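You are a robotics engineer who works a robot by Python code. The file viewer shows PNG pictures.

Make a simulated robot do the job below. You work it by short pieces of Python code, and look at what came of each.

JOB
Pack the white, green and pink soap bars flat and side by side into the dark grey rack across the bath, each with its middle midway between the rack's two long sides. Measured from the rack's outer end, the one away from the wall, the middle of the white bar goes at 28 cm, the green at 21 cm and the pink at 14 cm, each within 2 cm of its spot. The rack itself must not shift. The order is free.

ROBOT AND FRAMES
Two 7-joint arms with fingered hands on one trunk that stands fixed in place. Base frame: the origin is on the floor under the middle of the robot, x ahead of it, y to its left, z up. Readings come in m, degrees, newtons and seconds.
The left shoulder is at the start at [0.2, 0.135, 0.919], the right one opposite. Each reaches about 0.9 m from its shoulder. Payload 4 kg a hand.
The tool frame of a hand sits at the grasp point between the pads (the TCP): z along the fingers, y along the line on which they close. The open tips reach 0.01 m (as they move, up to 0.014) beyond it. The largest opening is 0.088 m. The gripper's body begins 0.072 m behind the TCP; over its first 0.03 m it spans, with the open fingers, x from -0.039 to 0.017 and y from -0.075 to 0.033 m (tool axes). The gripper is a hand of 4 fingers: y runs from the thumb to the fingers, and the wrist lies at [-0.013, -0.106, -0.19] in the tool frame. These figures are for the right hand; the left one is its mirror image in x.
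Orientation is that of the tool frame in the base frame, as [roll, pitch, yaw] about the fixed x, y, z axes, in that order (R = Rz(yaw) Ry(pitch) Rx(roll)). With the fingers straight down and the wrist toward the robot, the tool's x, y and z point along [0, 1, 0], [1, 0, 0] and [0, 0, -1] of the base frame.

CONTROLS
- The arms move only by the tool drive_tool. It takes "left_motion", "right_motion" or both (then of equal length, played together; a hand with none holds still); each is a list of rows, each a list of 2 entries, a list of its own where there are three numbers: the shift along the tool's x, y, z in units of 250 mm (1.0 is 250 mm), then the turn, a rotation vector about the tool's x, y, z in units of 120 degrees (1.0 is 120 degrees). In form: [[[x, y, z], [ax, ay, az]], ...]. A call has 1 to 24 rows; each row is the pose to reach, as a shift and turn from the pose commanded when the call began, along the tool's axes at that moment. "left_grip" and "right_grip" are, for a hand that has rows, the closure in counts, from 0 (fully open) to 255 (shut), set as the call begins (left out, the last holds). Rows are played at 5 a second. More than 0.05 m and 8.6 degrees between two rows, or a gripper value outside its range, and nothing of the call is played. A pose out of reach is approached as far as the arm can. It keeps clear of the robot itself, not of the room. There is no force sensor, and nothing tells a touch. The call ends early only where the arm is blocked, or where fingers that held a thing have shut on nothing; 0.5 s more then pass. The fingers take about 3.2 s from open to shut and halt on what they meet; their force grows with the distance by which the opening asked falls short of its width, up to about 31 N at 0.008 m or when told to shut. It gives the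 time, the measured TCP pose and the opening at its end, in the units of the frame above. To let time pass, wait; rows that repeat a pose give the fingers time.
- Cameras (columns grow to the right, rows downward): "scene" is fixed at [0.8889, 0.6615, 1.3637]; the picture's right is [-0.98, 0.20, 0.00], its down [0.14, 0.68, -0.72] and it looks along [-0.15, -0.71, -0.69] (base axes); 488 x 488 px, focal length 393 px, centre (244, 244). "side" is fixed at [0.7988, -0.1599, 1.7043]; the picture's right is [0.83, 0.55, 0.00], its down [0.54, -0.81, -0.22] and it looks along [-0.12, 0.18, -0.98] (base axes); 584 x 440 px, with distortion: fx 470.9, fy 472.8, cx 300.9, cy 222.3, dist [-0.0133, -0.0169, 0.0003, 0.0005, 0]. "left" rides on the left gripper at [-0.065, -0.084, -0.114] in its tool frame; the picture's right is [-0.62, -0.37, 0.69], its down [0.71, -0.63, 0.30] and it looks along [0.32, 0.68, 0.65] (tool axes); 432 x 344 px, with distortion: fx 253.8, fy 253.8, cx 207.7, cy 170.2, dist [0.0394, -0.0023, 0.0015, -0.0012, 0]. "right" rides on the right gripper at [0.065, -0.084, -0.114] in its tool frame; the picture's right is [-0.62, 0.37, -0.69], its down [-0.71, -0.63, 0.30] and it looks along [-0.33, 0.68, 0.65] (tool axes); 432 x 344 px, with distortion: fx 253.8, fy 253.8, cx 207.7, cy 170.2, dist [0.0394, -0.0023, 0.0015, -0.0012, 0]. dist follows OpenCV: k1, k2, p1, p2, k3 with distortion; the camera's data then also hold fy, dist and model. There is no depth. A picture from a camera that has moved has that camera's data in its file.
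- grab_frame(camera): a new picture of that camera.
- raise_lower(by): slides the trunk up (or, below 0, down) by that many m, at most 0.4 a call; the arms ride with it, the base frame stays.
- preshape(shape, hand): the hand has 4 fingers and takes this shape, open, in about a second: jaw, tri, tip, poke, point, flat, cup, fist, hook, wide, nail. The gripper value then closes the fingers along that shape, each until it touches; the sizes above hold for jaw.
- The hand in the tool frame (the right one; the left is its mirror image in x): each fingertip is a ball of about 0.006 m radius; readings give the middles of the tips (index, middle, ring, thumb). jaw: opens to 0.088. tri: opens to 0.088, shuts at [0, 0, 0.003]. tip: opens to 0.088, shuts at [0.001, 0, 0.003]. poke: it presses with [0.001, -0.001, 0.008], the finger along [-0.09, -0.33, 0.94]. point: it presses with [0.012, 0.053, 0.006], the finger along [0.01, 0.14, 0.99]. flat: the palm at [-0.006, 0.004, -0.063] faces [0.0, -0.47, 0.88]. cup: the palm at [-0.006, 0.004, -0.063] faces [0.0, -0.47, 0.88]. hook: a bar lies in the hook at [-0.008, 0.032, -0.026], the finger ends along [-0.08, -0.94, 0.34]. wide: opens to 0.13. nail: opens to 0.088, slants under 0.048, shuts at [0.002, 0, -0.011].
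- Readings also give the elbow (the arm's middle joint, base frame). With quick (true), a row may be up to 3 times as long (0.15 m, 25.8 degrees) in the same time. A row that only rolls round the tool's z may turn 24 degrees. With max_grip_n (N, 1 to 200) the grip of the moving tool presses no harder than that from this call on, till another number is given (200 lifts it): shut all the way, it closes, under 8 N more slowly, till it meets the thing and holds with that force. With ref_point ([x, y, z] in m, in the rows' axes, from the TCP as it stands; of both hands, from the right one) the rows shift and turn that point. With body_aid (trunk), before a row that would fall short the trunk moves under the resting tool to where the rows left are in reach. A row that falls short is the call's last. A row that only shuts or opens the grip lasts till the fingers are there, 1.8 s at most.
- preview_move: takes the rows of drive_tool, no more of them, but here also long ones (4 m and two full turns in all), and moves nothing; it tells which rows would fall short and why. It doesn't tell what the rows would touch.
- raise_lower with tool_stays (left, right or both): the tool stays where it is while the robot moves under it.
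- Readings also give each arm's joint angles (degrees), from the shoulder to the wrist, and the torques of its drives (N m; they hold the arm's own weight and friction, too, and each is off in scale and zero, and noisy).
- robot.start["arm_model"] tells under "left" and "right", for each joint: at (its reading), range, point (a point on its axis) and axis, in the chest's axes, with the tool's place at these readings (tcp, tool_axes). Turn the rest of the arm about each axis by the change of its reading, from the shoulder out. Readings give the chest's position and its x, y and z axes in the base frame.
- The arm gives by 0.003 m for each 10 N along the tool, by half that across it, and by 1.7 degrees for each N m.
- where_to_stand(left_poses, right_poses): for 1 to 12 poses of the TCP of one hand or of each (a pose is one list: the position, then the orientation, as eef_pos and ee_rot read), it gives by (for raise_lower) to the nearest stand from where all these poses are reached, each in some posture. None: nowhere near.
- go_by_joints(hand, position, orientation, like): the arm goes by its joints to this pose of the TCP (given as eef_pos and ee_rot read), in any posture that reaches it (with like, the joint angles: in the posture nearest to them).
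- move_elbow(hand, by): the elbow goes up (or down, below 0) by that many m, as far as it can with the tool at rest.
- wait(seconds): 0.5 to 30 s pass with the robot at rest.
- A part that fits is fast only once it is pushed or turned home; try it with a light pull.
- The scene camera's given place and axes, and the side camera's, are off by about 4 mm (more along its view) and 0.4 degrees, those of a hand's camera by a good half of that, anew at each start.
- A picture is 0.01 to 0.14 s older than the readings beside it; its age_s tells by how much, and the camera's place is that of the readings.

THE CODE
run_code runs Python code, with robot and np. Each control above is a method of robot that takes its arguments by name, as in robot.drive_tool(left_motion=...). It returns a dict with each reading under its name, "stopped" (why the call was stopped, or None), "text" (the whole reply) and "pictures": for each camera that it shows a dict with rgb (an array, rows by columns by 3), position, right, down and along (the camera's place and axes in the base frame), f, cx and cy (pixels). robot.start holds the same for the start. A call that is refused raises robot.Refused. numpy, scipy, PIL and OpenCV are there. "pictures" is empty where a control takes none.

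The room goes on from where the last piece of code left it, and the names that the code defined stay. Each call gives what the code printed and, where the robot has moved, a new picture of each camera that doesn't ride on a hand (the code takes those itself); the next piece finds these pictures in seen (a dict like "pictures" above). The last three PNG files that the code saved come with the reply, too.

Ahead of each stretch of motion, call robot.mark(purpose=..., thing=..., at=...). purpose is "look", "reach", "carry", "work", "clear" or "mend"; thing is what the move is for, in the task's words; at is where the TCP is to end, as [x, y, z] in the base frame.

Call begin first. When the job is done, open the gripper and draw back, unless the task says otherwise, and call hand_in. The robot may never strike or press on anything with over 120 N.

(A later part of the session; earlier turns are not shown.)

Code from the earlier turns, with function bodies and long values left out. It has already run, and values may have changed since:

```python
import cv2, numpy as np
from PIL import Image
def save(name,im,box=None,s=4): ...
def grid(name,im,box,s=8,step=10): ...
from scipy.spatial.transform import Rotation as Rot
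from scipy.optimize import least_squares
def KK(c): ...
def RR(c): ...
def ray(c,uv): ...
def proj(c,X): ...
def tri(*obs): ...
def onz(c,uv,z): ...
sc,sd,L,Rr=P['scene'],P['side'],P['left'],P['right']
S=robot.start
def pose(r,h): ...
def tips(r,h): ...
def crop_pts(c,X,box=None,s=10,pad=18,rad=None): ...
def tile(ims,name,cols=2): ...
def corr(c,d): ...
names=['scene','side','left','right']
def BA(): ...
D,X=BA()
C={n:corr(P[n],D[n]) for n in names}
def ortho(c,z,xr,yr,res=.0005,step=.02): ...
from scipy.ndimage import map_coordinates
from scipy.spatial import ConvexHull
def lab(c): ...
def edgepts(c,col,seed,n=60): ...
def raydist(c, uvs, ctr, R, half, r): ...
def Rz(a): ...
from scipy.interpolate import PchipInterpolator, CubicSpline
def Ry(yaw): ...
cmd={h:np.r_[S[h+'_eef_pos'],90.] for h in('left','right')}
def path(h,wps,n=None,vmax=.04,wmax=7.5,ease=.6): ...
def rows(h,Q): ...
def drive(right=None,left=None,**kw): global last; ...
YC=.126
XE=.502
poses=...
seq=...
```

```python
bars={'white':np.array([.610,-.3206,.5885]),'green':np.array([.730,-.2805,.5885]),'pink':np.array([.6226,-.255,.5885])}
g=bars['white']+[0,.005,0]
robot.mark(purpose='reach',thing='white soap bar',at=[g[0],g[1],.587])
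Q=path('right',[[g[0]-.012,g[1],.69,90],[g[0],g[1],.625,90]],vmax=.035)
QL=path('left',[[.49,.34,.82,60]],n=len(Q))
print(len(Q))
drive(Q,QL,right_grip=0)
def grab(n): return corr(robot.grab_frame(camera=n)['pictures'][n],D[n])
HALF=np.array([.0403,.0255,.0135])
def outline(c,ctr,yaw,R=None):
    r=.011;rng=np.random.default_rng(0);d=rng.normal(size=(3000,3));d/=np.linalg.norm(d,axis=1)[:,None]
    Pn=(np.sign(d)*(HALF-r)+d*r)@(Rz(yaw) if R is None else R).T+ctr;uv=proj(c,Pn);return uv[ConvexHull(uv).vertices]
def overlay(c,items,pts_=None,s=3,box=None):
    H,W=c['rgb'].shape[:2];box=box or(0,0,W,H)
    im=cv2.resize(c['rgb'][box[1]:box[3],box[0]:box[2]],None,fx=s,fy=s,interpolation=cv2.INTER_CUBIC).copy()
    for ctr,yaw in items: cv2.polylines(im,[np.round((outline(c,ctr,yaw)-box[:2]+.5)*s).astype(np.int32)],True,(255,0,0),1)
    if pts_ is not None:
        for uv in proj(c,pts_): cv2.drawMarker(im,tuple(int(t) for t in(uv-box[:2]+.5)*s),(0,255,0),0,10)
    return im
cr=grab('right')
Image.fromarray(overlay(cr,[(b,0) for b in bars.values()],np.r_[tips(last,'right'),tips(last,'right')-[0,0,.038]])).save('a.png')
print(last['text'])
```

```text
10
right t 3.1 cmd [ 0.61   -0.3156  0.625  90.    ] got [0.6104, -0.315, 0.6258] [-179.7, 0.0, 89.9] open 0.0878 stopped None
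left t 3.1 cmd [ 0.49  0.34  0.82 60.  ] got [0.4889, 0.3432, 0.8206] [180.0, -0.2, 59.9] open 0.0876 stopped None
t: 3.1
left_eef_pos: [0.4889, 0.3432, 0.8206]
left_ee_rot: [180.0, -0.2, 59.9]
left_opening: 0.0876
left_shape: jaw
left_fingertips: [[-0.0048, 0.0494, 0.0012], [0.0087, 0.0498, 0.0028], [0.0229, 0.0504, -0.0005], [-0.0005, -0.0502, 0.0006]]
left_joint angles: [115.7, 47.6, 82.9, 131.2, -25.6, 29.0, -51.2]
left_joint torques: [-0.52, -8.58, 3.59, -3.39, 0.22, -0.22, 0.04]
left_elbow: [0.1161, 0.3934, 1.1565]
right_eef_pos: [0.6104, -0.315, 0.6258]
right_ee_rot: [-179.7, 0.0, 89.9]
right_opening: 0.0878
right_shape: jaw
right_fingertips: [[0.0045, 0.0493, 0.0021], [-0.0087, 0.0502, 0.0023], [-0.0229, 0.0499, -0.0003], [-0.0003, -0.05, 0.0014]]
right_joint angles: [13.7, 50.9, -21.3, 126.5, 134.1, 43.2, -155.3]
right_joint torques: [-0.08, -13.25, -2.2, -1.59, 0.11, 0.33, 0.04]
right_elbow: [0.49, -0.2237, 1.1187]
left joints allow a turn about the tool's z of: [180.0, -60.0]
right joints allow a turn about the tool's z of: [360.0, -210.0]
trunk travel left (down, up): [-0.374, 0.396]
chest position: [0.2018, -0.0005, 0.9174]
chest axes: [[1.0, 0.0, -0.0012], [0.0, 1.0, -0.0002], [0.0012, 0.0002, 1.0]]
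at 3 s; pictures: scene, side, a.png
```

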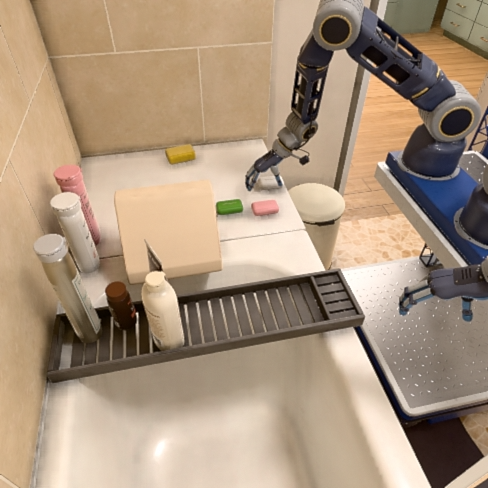

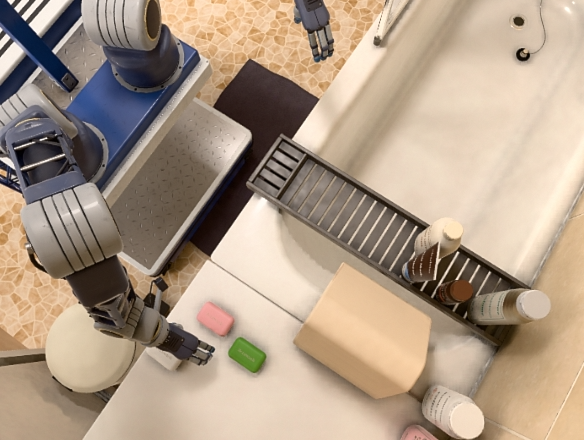

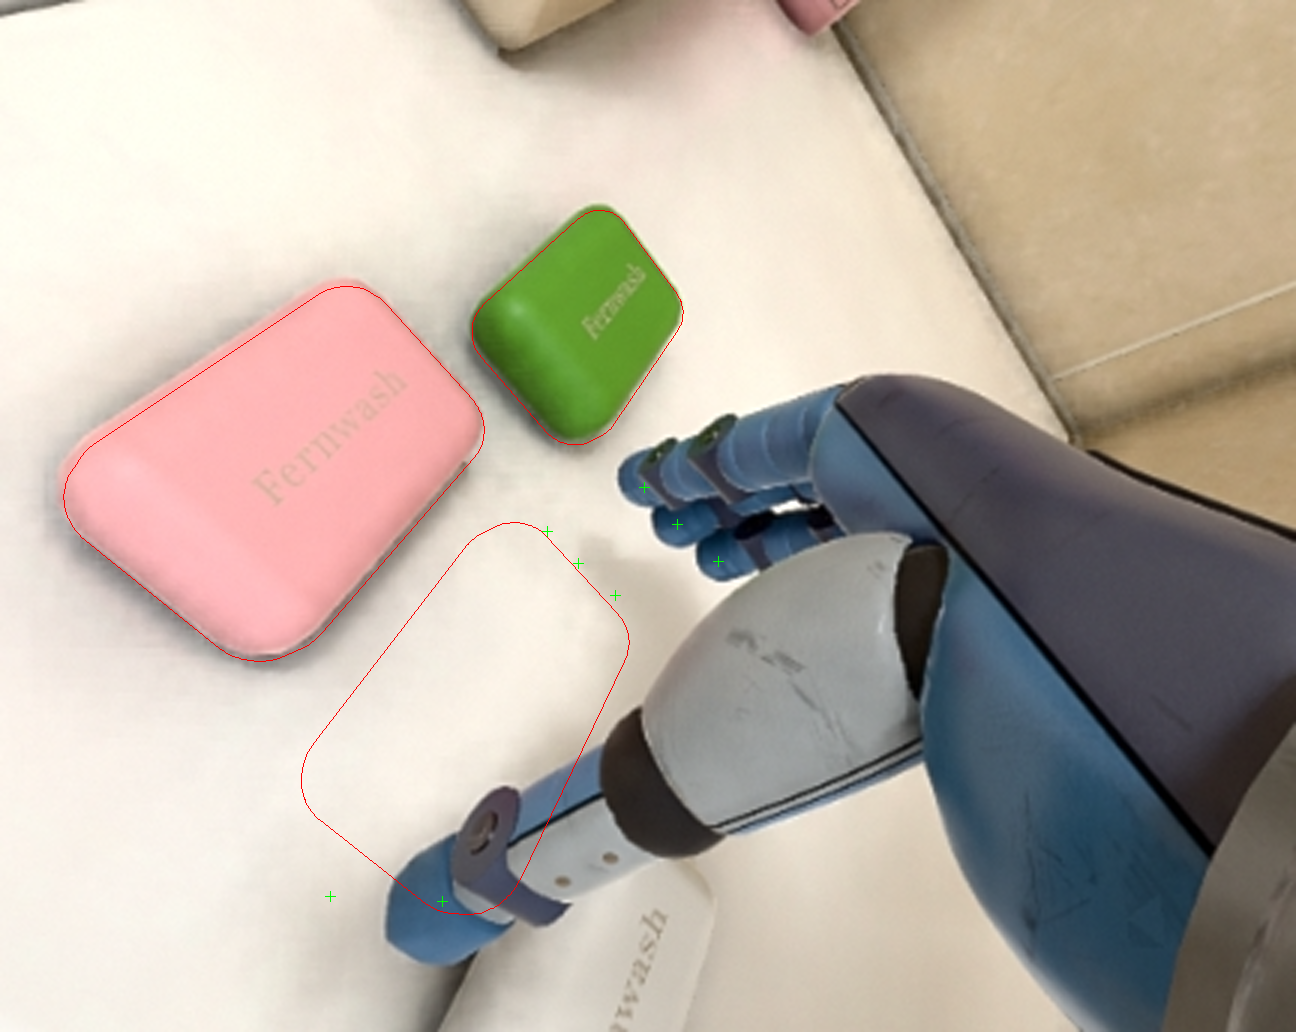

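```python
C1={n:grab(n) for n in names}
tile([ortho(C1[n],.595,(.48,.80),(-.48,-.2)) for n in('scene','side','right')],'a.png',2)
grid('b.png',C1['side']['rgb'],(120,290,280,400),7)
grid('c.png',C1['scene']['rgb'],(210,140,320,225),10)
```

```text
at 3 s; pictures: a.png, b.png, c.png
```

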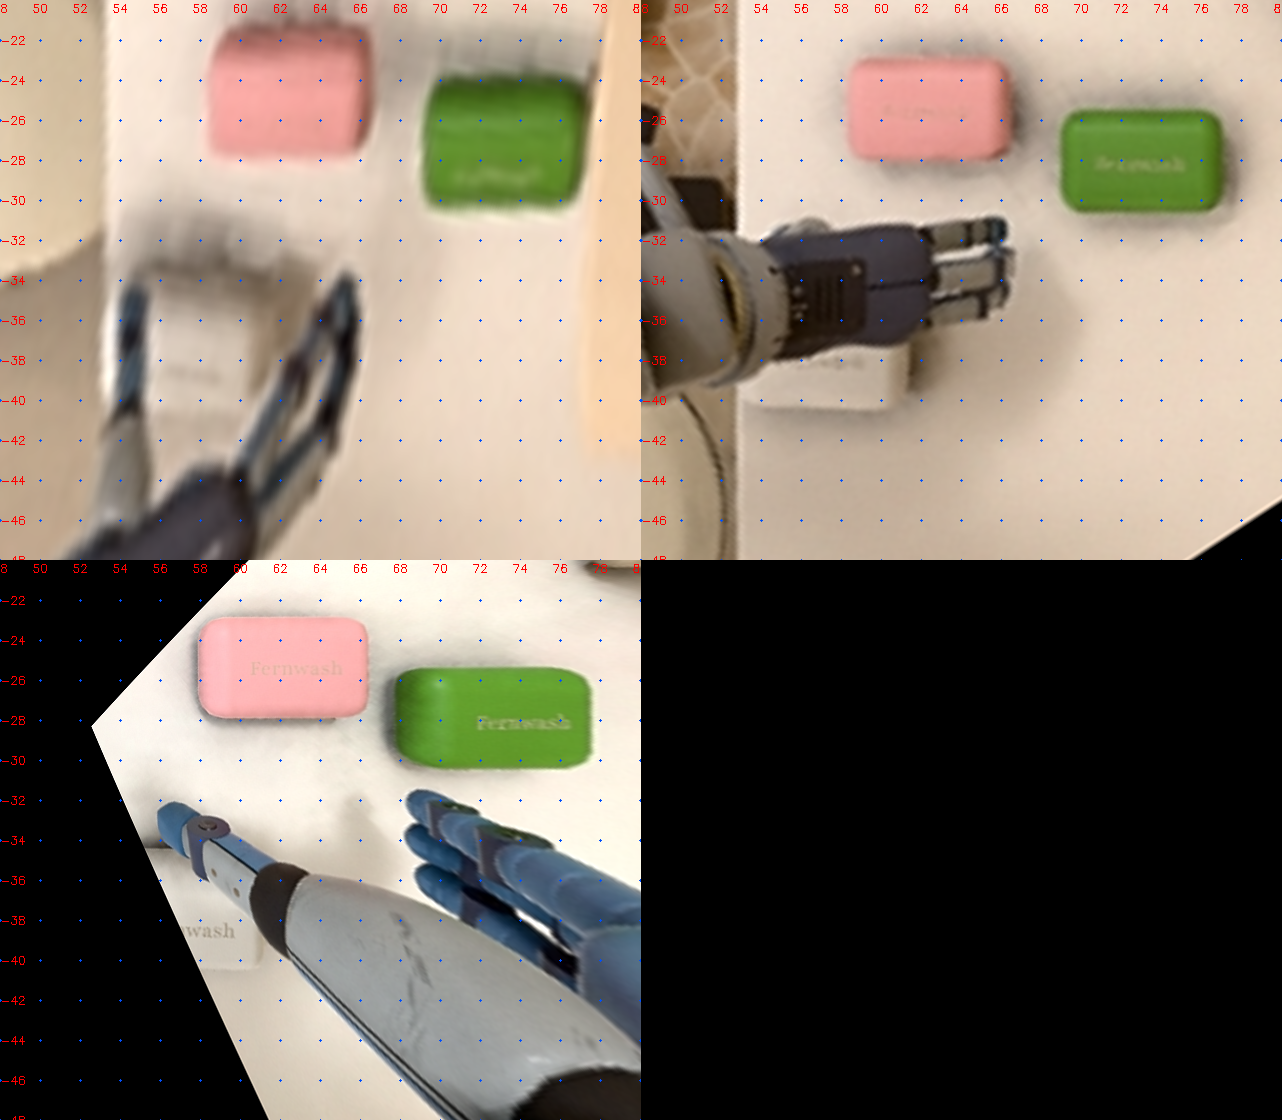

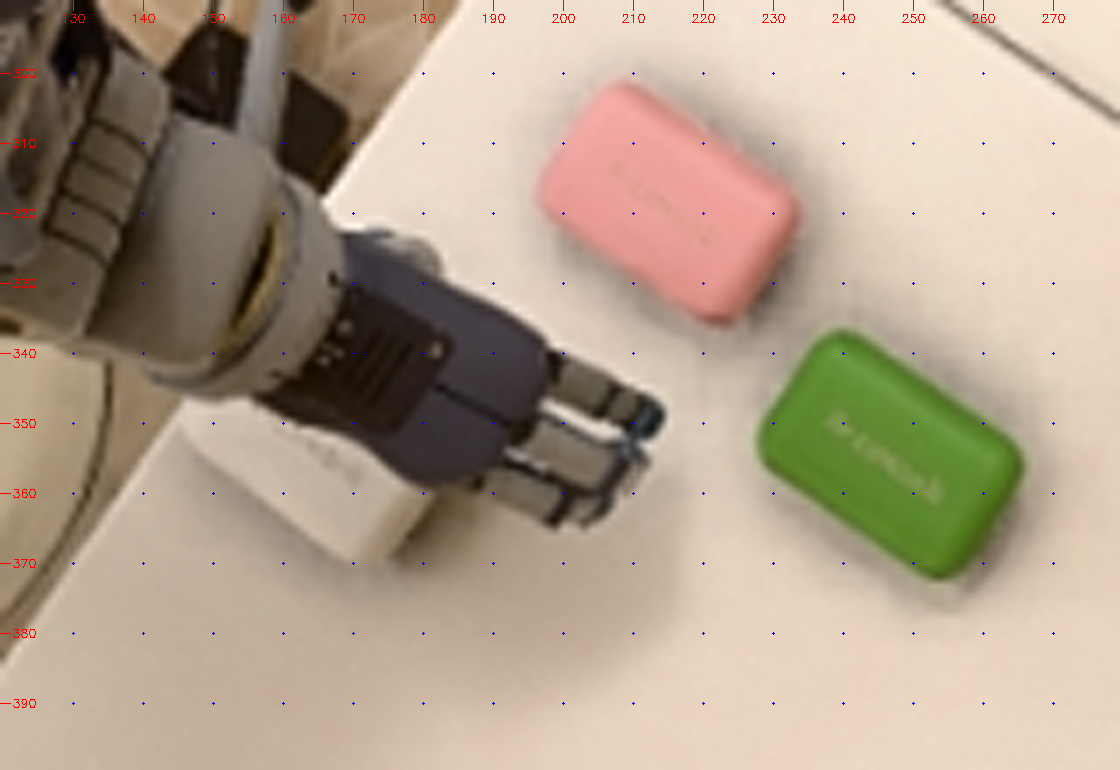

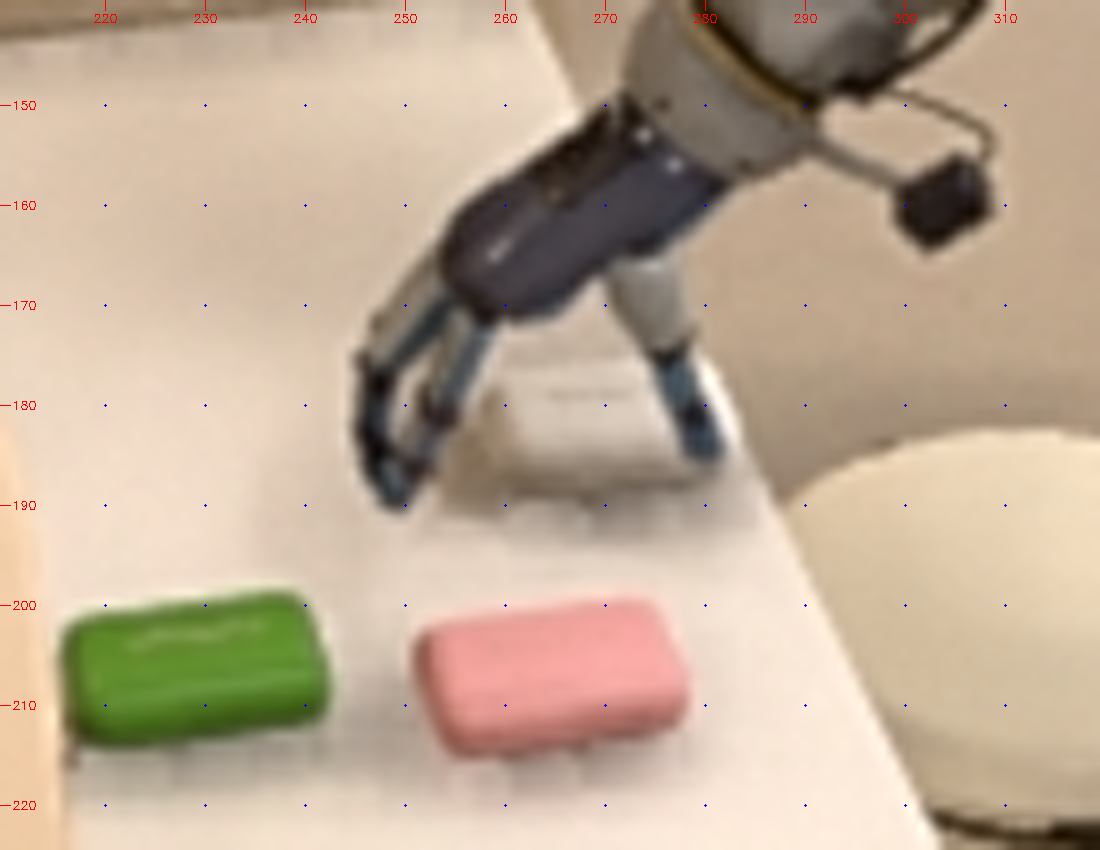

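```python
tile([ortho(c,.602,(.52,.79),(-.42,-.21),.00033,.01) for c in(C['side'],C['right'],C1['side'],C1['right'])],'a.png',2)
```

```text
at 3 s; pictures: a.png
```

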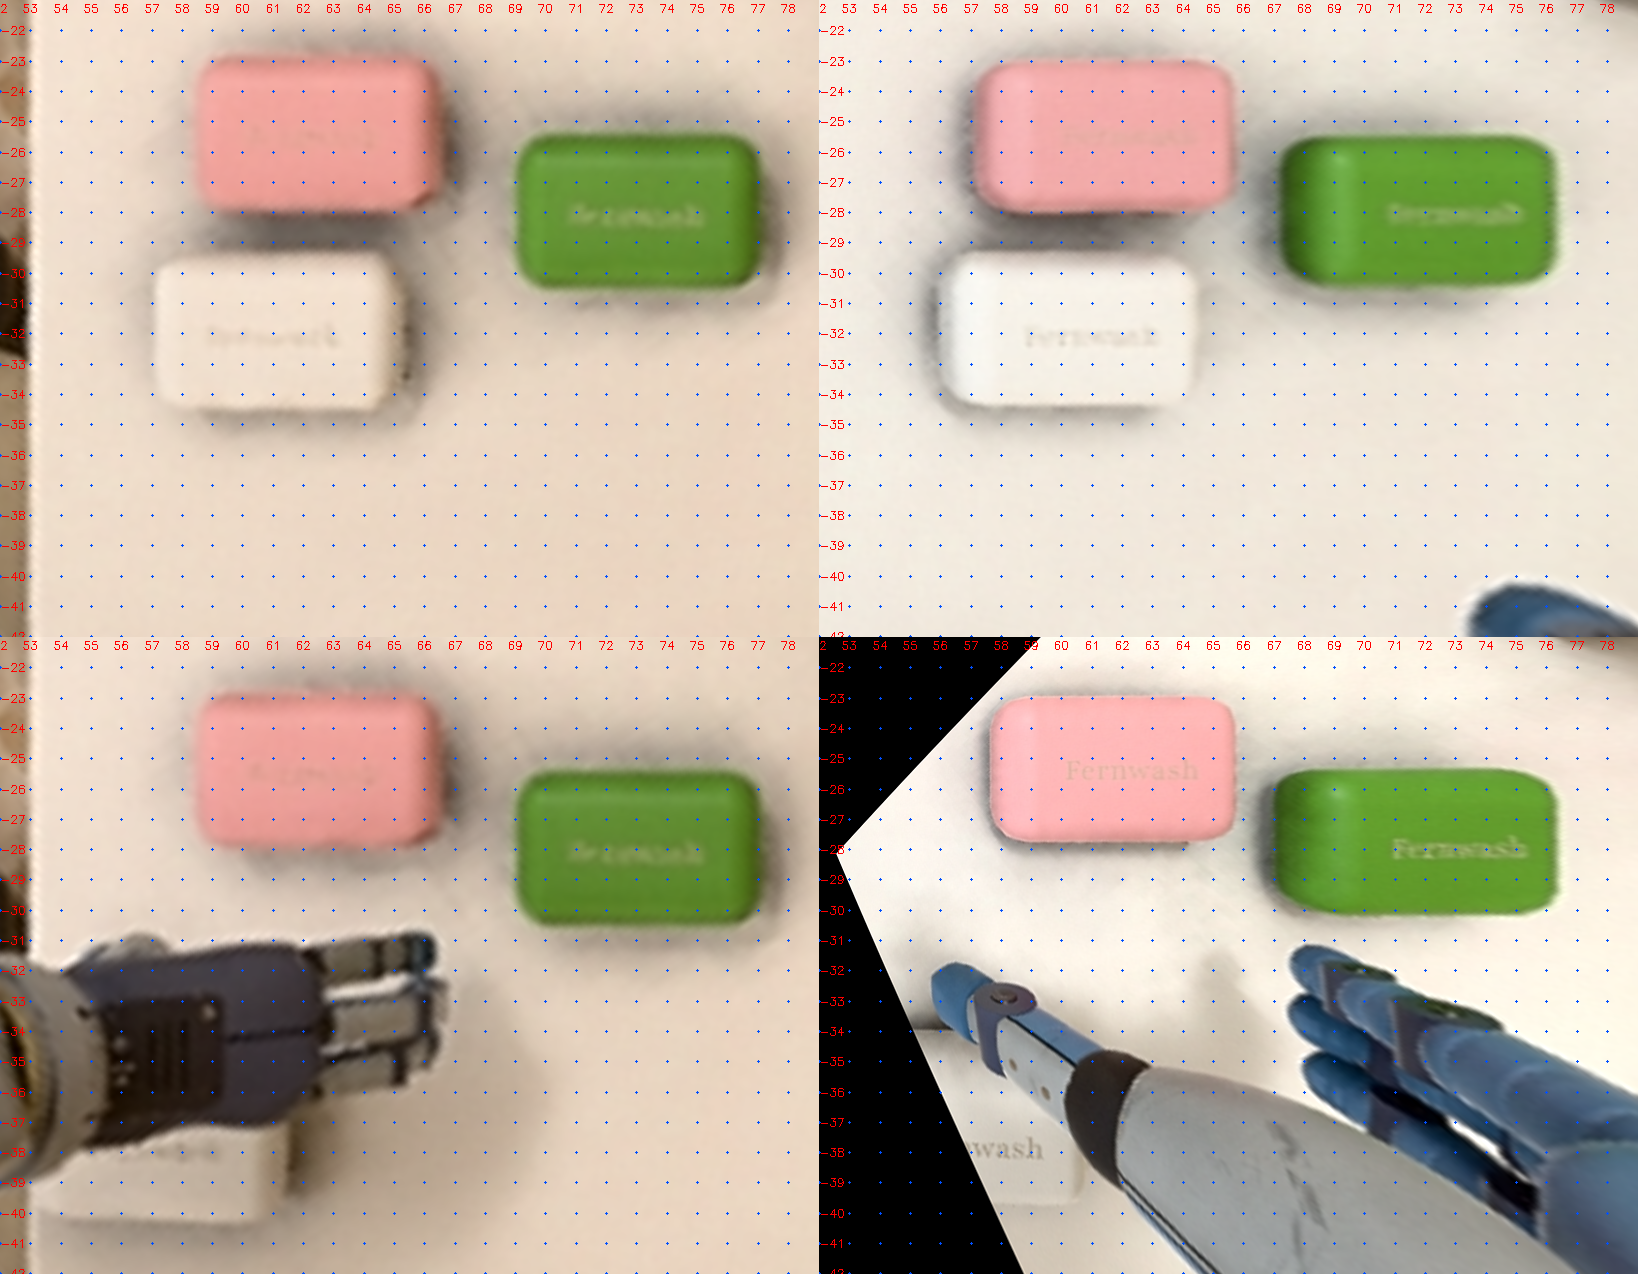

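```python
bars['white']=np.array([.572,-.3783,.5885])
g=bars['white']+[0,.005,0]
robot.mark(purpose='reach',thing='white soap bar',at=[g[0],g[1],.587])
Q=path('right',[[g[0]+.008,g[1]+.012,.63,90],[g[0],g[1],.62,90]],vmax=.025)
drive(Q)
cr=grab('right')
Image.fromarray(overlay(cr,[(b,0) for b in bars.values()],np.r_[tips(last,'right'),tips(last,'right')-[0,0,.033]])).save('a.png')
Image.fromarray(ortho(cr,.602,(.50,.79),(-.43,-.21),.00033,.01)).save('b.png')
```

```text
right t 4.8 cmd [ 0.572  -0.3733  0.62   90.    ] got [0.5711, -0.3736, 0.6208] [-179.7, 0.0, 89.9] open 0.0878 stopped None
at 5 s; pictures: scene, side, a.png, b.png
```

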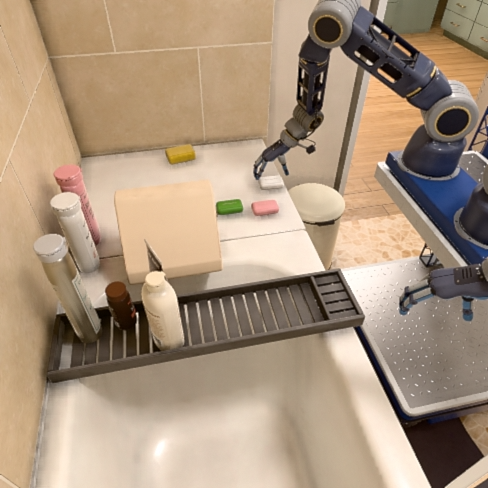

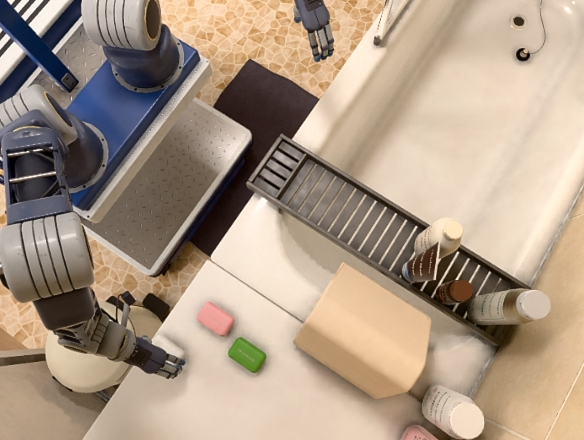

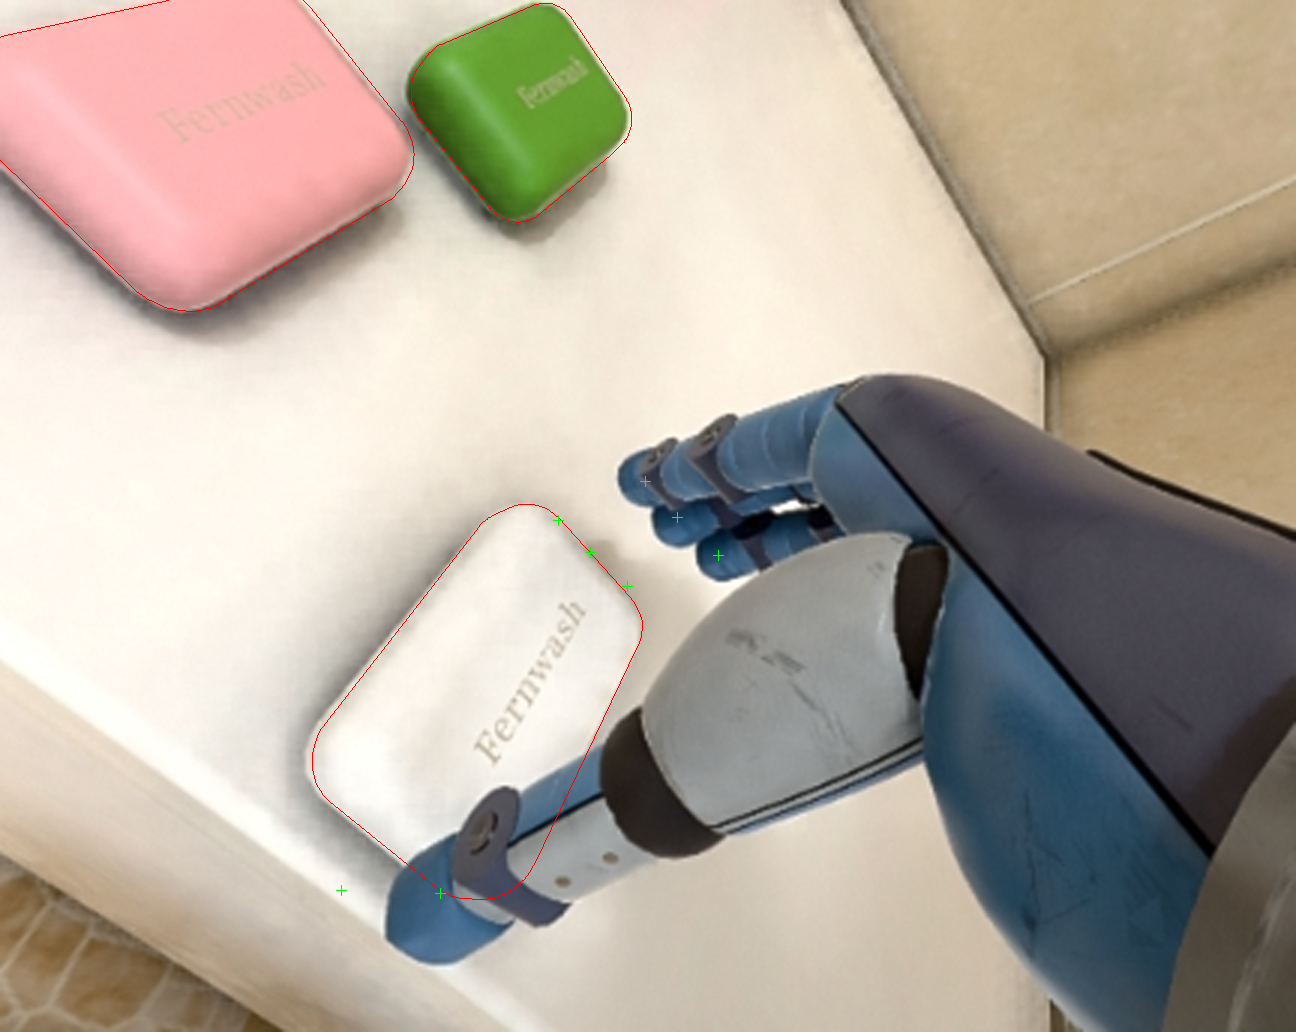

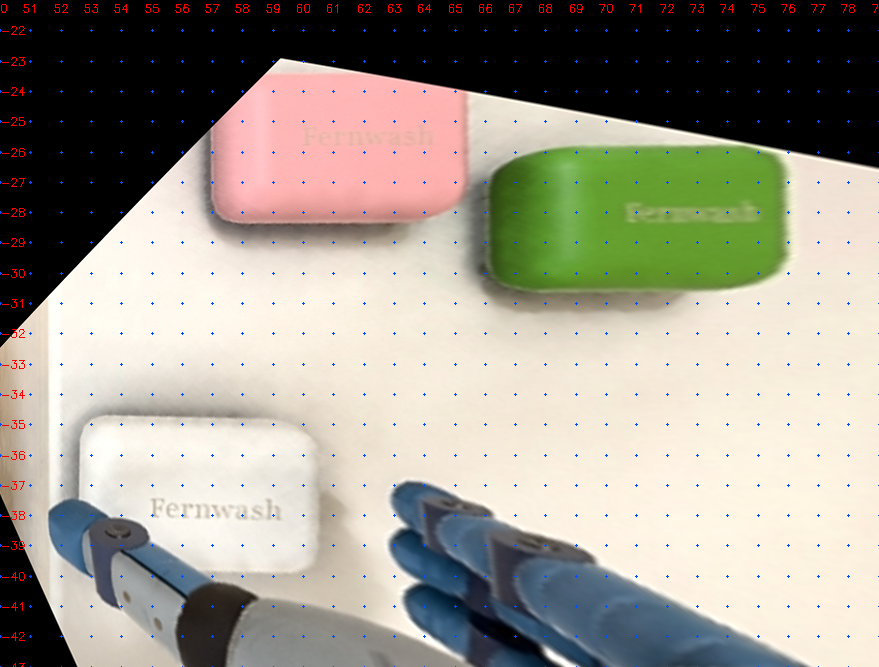

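```python
Q=path('right',[[g[0],g[1],.5865,89]],vmax=.016)
drive(Q)
drive(np.array([cmd['right']]),right_grip=255,max_grip_n=12)
print(last['right_fingertips'])
cr=grab('right')
Image.fromarray(overlay(cr,[(bars['white'],-1)],tips(last,'right'))).save('a.png')
```

```text
right t 6.2 cmd [ 0.572  -0.3733  0.5865 89.    ] got [0.5708, -0.3741, 0.5894] [-179.8, 0.0, 89.0] open 0.0864 stopped None
right t 7.5 cmd [ 0.572  -0.3733  0.5865 89.    ] got [0.5704, -0.374, 0.5892] [-179.7, 0.0, 89.0] open 0.08 stopped None
[[0.0045, 0.0497, 0.0016], [-0.0089, 0.0439, 0.0031], [-0.0225, 0.0434, -0.0004], [-0.0003, -0.0505, 0.0014]]
at 7 s; pictures: scene, side, a.png
```

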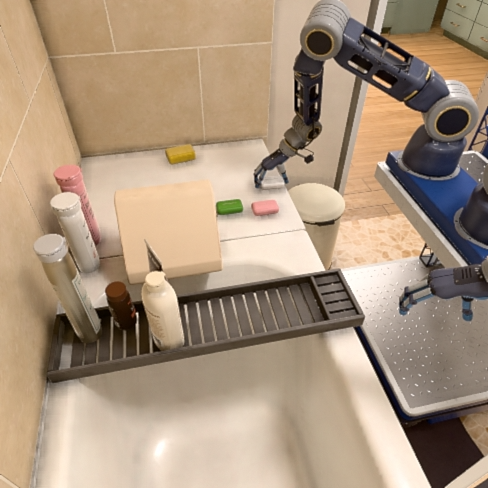

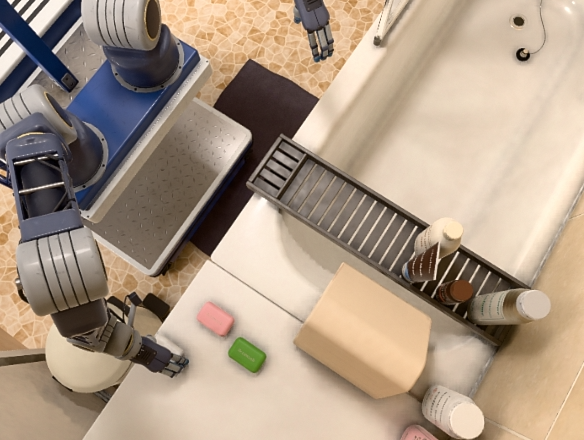

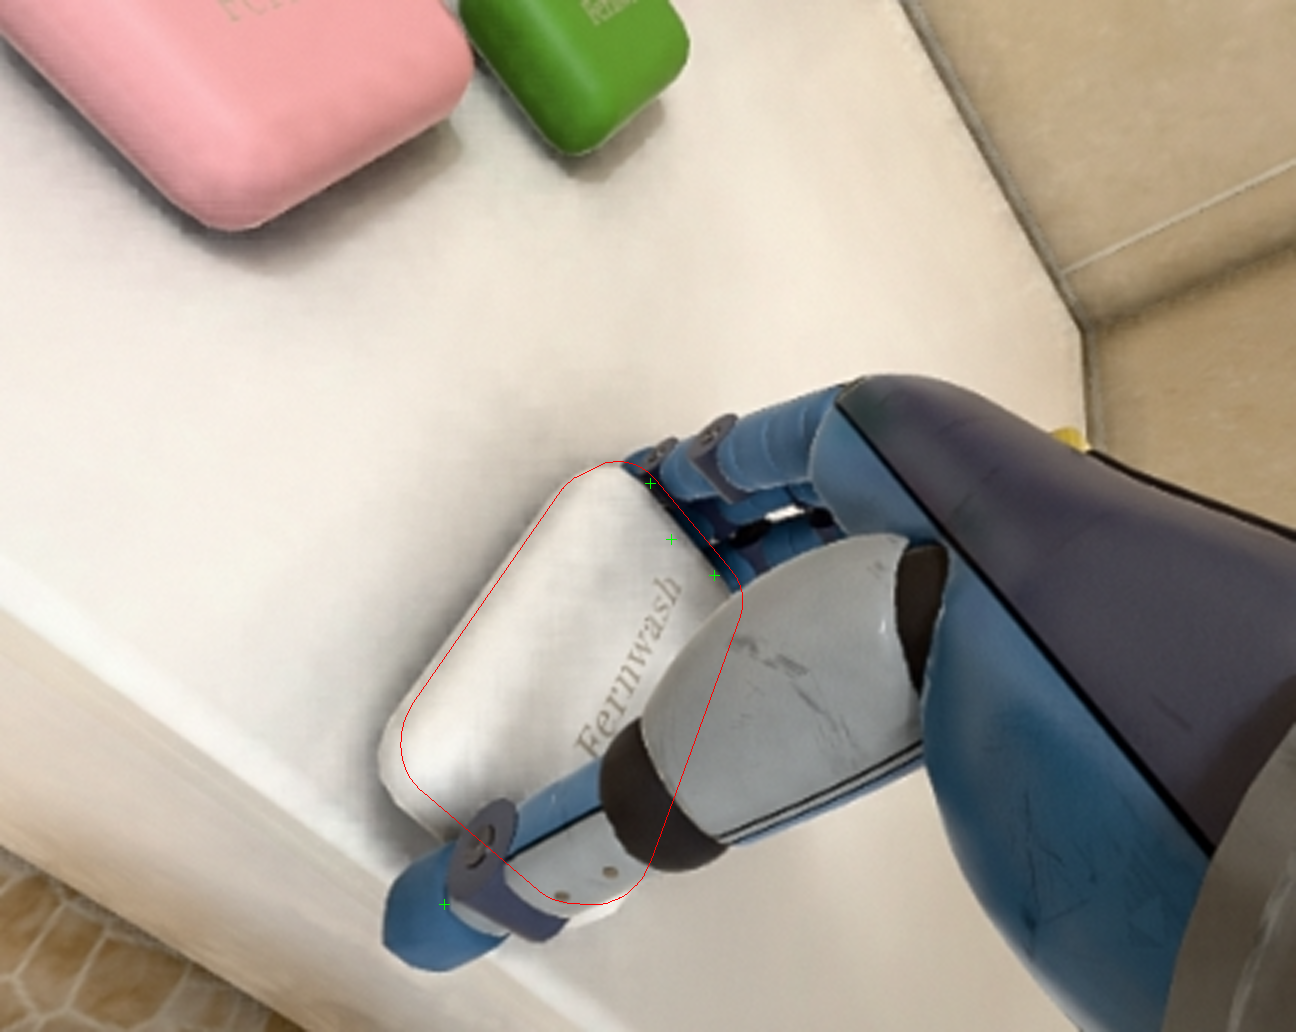

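```python
C2={n:grab(n) for n in names}
def edgeok(c,col,seed):
    A=lab(c)[...,1]*(1 if col=='pink' else -1)
    uv=proj(c,seed)[0];H,W=A.shape;uv=np.clip(uv,5,[W-6,H-6]);out=[]
    for t in np.linspace(0,2*np.pi,90,endpoint=False):
        s=np.arange(0,150,.1);p=uv+np.outer(s,[np.cos(t),np.sin(t)])
        a=map_coordinates(A,[p[:,1],p[:,0]],order=1,mode='constant')
        i=np.argmax(a<a[0]*.45)
        hi=a[max(0,i-25)];lo=a[min(len(a)-1,i+25)];j=max(0,i-25)+np.argmax(a[max(0,i-25):]<(hi+lo)/2)
        if 4<p[j][0]<W-5 and 4<p[j][1]<H-5: out.append(p[j])
    return np.array(out)
for col in('green','pink'):
  for cams in([C['right'],C1['right'],C2['right']],[C['right'],C1['right'],C2['right'],C2['side'],C2['scene']]):
    E=[edgeok(c,col,bars[col]) for c in cams]
    def res(v): return np.concatenate([raydist(c,e,v[:3],Rz(v[3]*100),v[4:7]/2,v[7]) for c,e in zip(cams,E)])
    o=least_squares(res,np.r_[bars[col],0,.08,.05,.026,.01],loss='soft_l1',f_scale=.4,x_scale=.001)
    print(col,o.x,np.std(o.fun),'bottom',o.x[2]-o.x[6]/2)
grid('a.png',C2['right']['rgb'],(110,120,290,340),6)
Image.fromarray(crop_pts(C2['scene'],tips(last,'right'),rad=.006,pad=25,s=12)).save('b.png')
print(last['text'])
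```

```text
green [ 0.7306 -0.2793  0.5884  0.0065  0.0773  0.0509  0.0289  0.0109] 0.3831710898677048 bottom 0.5740113423176644
green [ 0.73   -0.2795  0.589   0.0039  0.0805  0.051   0.0272  0.0118] 0.4439571672750592 bottom 0.5753750538732159
pink [ 0.6223 -0.2536  0.5887  0.0021  0.0789  0.0509  0.0306  0.0113] 0.5091979055854391 bottom 0.57344530275043
pink [ 0.6228 -0.2537  0.5884  0.0022  0.0813  0.0515  0.0282  0.0119] 0.4492288894613204 bottom 0.5743599156684314
t: 7.5
left_eef_pos: [0.4889, 0.3419, 0.8221]
left_ee_rot: [180.0, -0.2, 59.9]
left_opening: 0.0876
left_shape: jaw
left_fingertips: [[-0.0048, 0.0494, 0.0012], [0.0087, 0.0498, 0.0028], [0.0229, 0.0504, -0.0005], [-0.0005, -0.0502, 0.0006]]
left_joint angles: [115.7, 47.5, 82.9, 131.3, -25.6, 28.9, -51.1]
left_joint torques: [0.07, -8.35, 4.04, -3.38, 0.22, -0.19, 0.05]
left_elbow: [0.1161, 0.3934, 1.1565]
right_eef_pos: [0.5704, -0.374, 0.5892]
right_ee_rot: [-179.7, 0.0, 89.0]
right_opening: 0.08
right_shape: jaw
right_fingertips: [[0.0045, 0.0497, 0.0016], [-0.0089, 0.0439, 0.0031], [-0.0225, 0.0434, -0.0004], [-0.0003, -0.0505, 0.0014]]
right_joint angles: [22.7, 58.3, -23.3, 123.2, 129.5, 49.7, -158.0]
right_joint torques: [0.49, -11.66, -2.04, -0.78, 0.09, 0.05, -0.04]
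right_elbow: [0.492, -0.2772, 1.0812]
right joints allow a turn about the tool's z of: [360.0, -200.0]
trunk travel left (down, up): [-0.374, 0.396]
chest position: [0.2018, -0.0006, 0.9179]
chest axes: [[1.0, 0.0, -0.0012], [0.0, 1.0, -0.0001], [0.0012, 0.0001, 1.0]]
at 7 s; pictures: a.png, t.png, b.png
```

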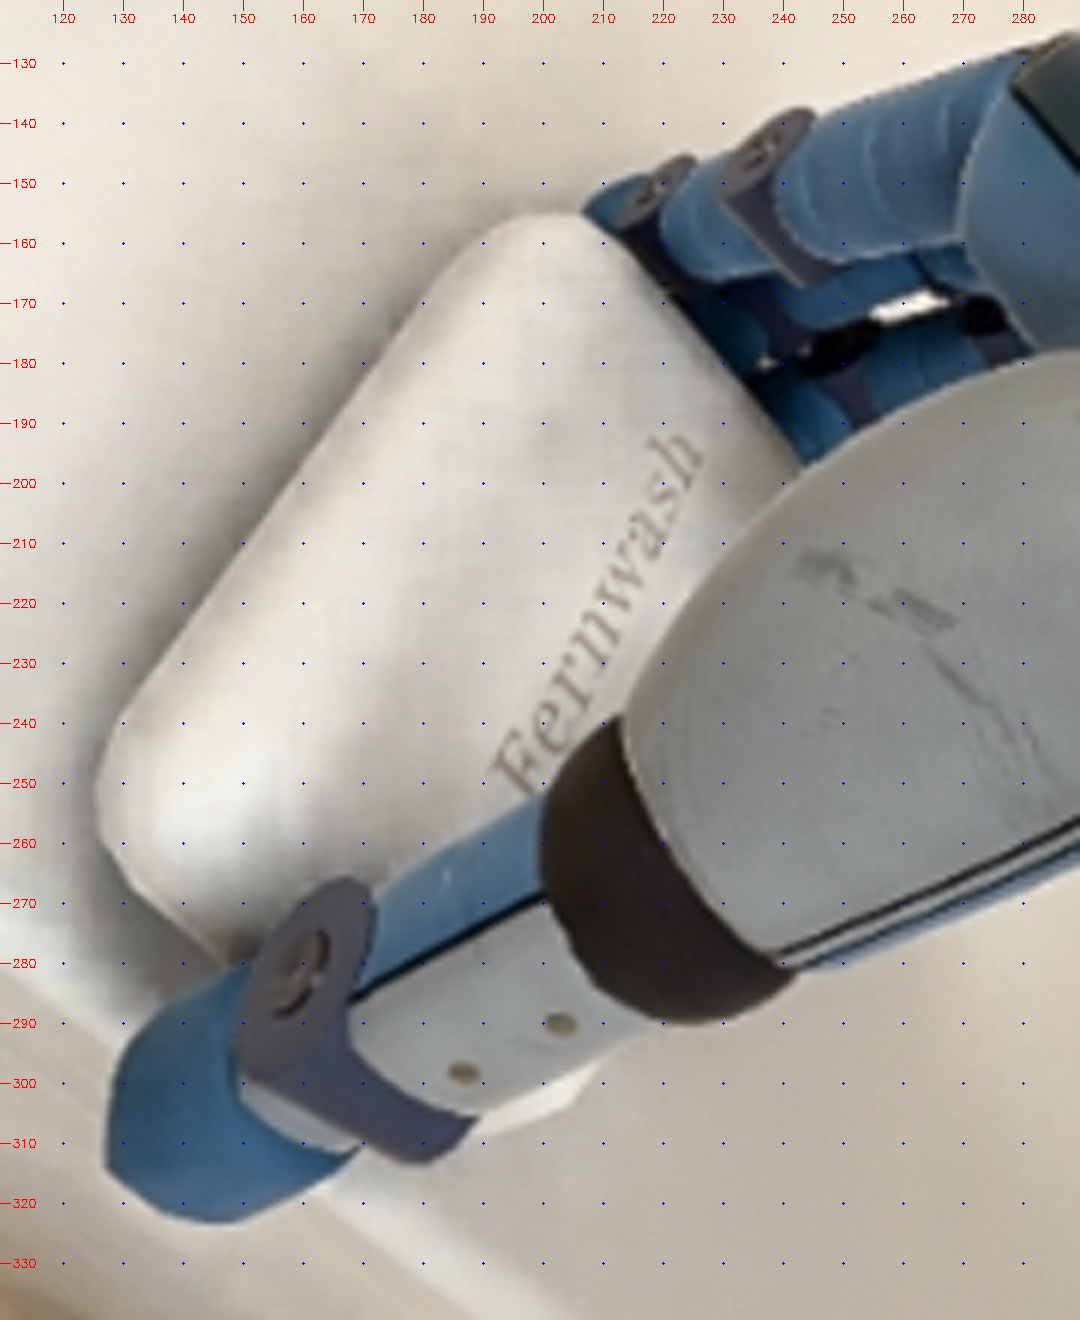

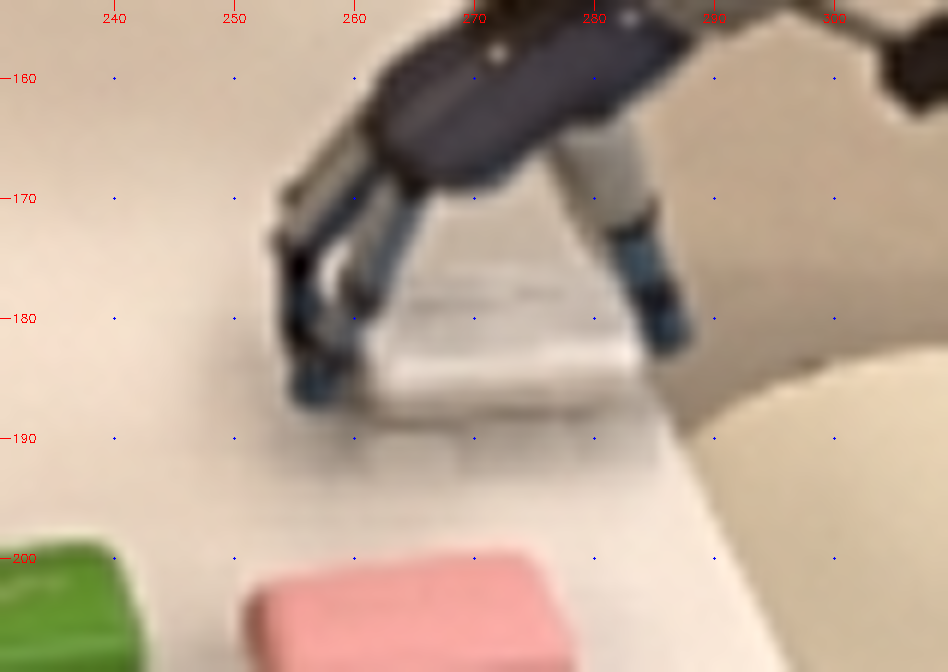

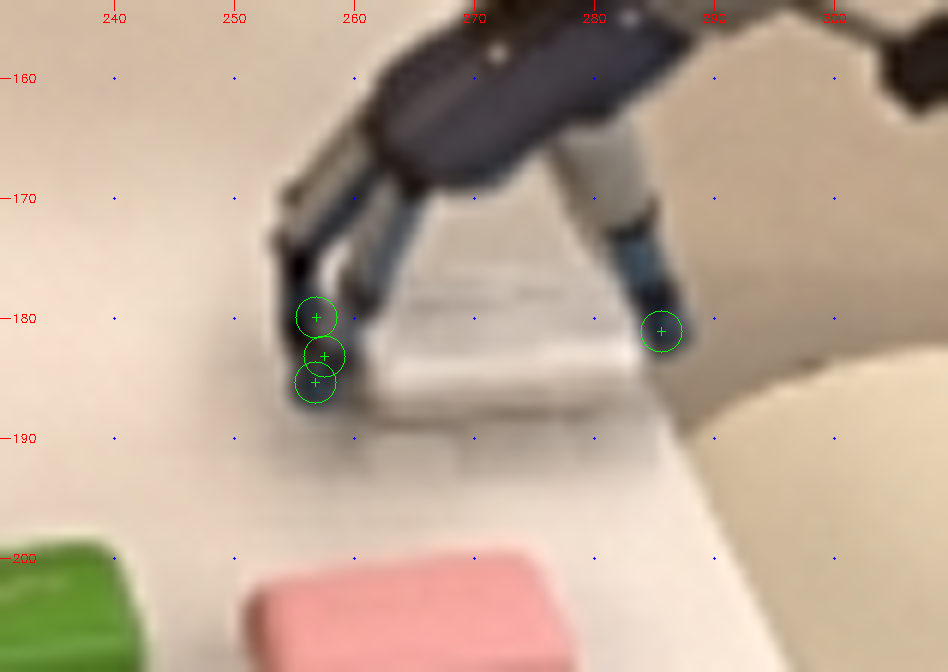

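```python
robot.mark(purpose='carry',thing='white soap bar',at=[XE+.28-.005,YC+.002,.599])
Q=path('right',[[.574,-.372,.602,89],[.59,-.355,.635,92]],vmax=.015)
drive(Q)
print(last['right_fingertips'])
cr=grab('right')
tile([overlay(C2['right'],[],s=2),overlay(cr,[],s=2)],'a.png')
```

```text
right t 9.1 cmd [ 0.59  -0.355  0.635 92.   ] got [0.5887, -0.3555, 0.6361] [-179.7, 0.1, 91.9] open 0.0776 stopped None
[[0.0052, 0.0482, 0.003], [-0.0089, 0.0439, 0.0031], [-0.0224, 0.0441, 0.0], [0.0, -0.0471, 0.002]]
at 9 s; pictures: scene, side, a.png
```

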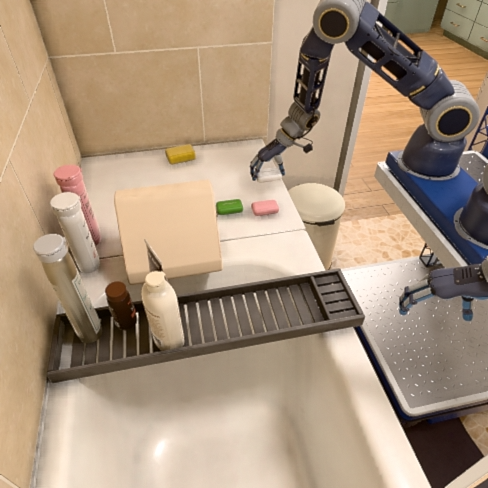

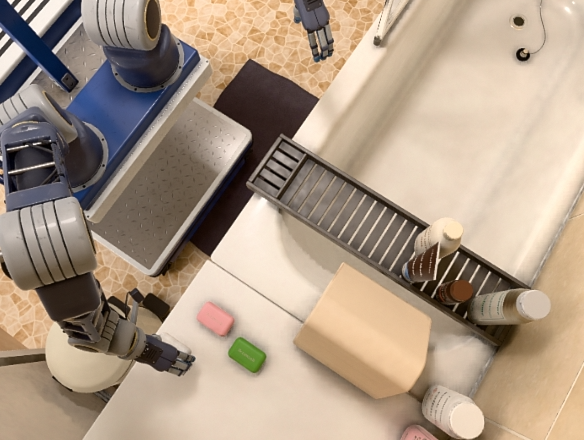

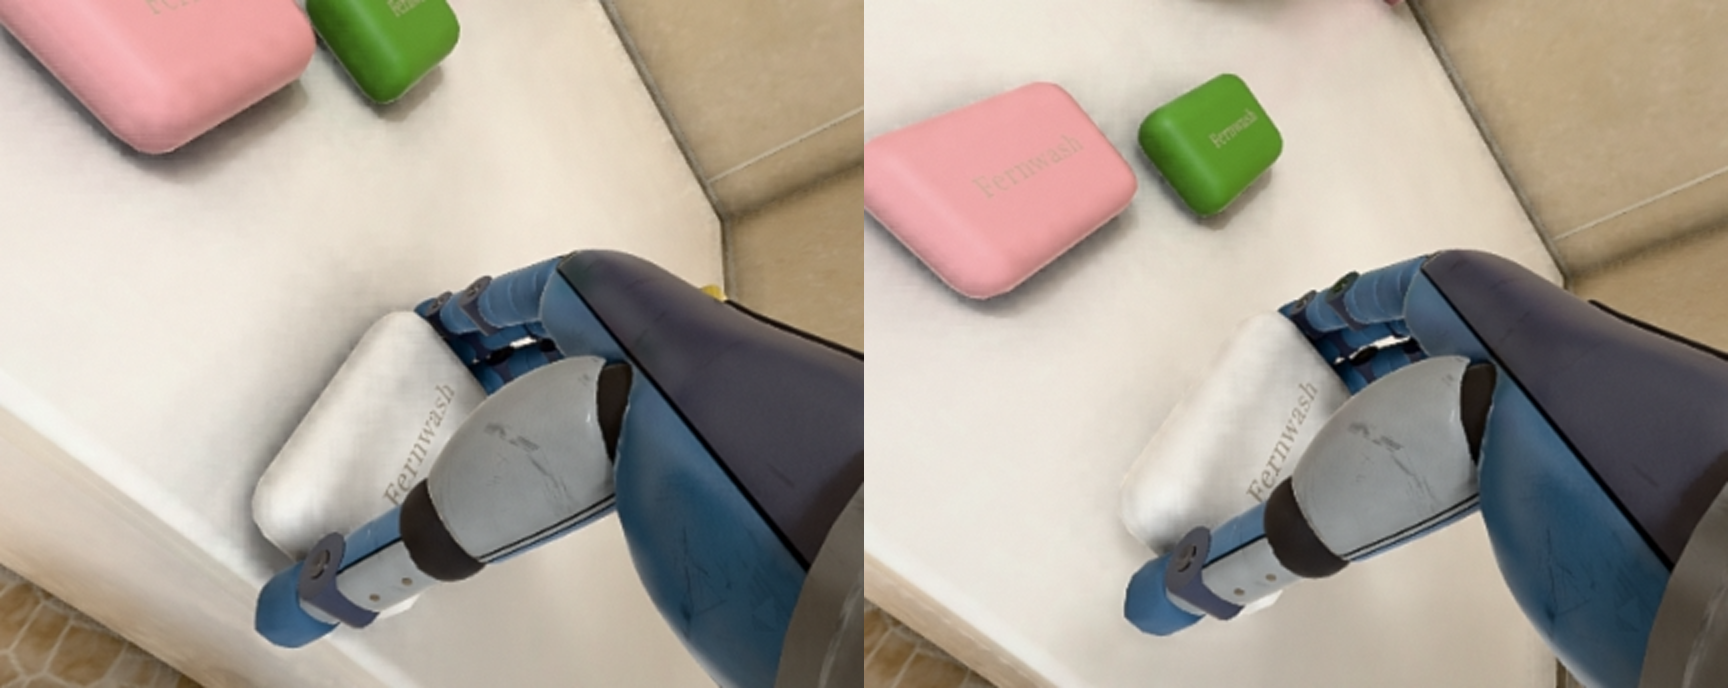

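```python
tx=XE+.28-.0045
Q=path('right',[[.615,-.24,.665,113],[.66,-.03,.67,155],[.73,.10,.665,177],[tx,YC+.001,.63,180]],vmax=.036,wmax=6.5)
print(len(Q))
pv=robot.preview_move(right_motion=rows('right',Q))['text'];print(pv)
if pv.startswith('every row'):
    drive(Q)
    print(last['text'])
    C3={n:grab(n) for n in names}
    p,R=pose(last,'right');held=p+R@np.array([-.0045,-.002,.001])
    tile([overlay(C3['right'],[(held,90)],s=2),overlay(C3['left'],[(held,90)],tips(last,'right'),s=2)],'a.png')
    tile([ortho(C3[n],z,(.56,.96),(.02,.23)) for n in('right','left','side') for z in(.584,.609)],'b.png',2)
```

```text
19
every row is in reach
right fingertips at the last pose, as now bent (base frame): [[0.772, 0.174, 0.627], [0.786, 0.17, 0.627], [0.8, 0.17, 0.63], [0.777, 0.078, 0.628]]
right t 13.3 cmd [  0.7775   0.127    0.63   180.    ] got [0.7786, 0.1252, 0.6269] [180.0, 0.1, 179.7] open 0.0782 stopped None
t: 13.3
left_eef_pos: [0.4887, 0.3423, 0.8221]
left_ee_rot: [179.9, -0.2, 59.9]
left_opening: 0.0876
left_shape: jaw
left_fingertips: [[-0.0048, 0.0494, 0.0012], [0.0087, 0.0498, 0.0028], [0.0229, 0.0504, -0.0005], [-0.0005, -0.0502, 0.0006]]
left_joint angles: [116.0, 48.2, 83.4, 131.4, -26.9, 29.2, -49.9]
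left_joint torques: [-0.06, -8.01, 4.03, -3.11, 0.21, -0.21, 0.1]
left_elbow: [0.1166, 0.3948, 1.1547]
right_eef_pos: [0.7786, 0.1252, 0.6269]
right_ee_rot: [180.0, 0.1, 179.7]
right_opening: 0.0782
right_shape: jaw
right_fingertips: [[0.0052, 0.0482, 0.003], [-0.0098, 0.0439, 0.0037], [-0.0229, 0.0442, 0.0006], [0.0, -0.0496, 0.0017]]
right_joint angles: [-19.5, 69.8, -9.4, 64.0, 60.7, 52.5, -114.4]
right_joint torques: [0.26, -19.06, -0.19, -4.37, 0.51, 0.16, 0.0]
right_elbow: [0.5335, -0.0221, 1.0085]
right joints allow a turn about the tool's z of: [180.0, -30.0]
trunk travel left (down, up): [-0.374, 0.396]
chest position: [0.2017, -0.0005, 0.9189]
chest axes: [[1.0, 0.0001, -0.0014], [-0.0001, 1.0, -0.0005], [0.0014, 0.0005, 1.0]]
at 13 s; pictures: scene, side, a.png, b.png
```

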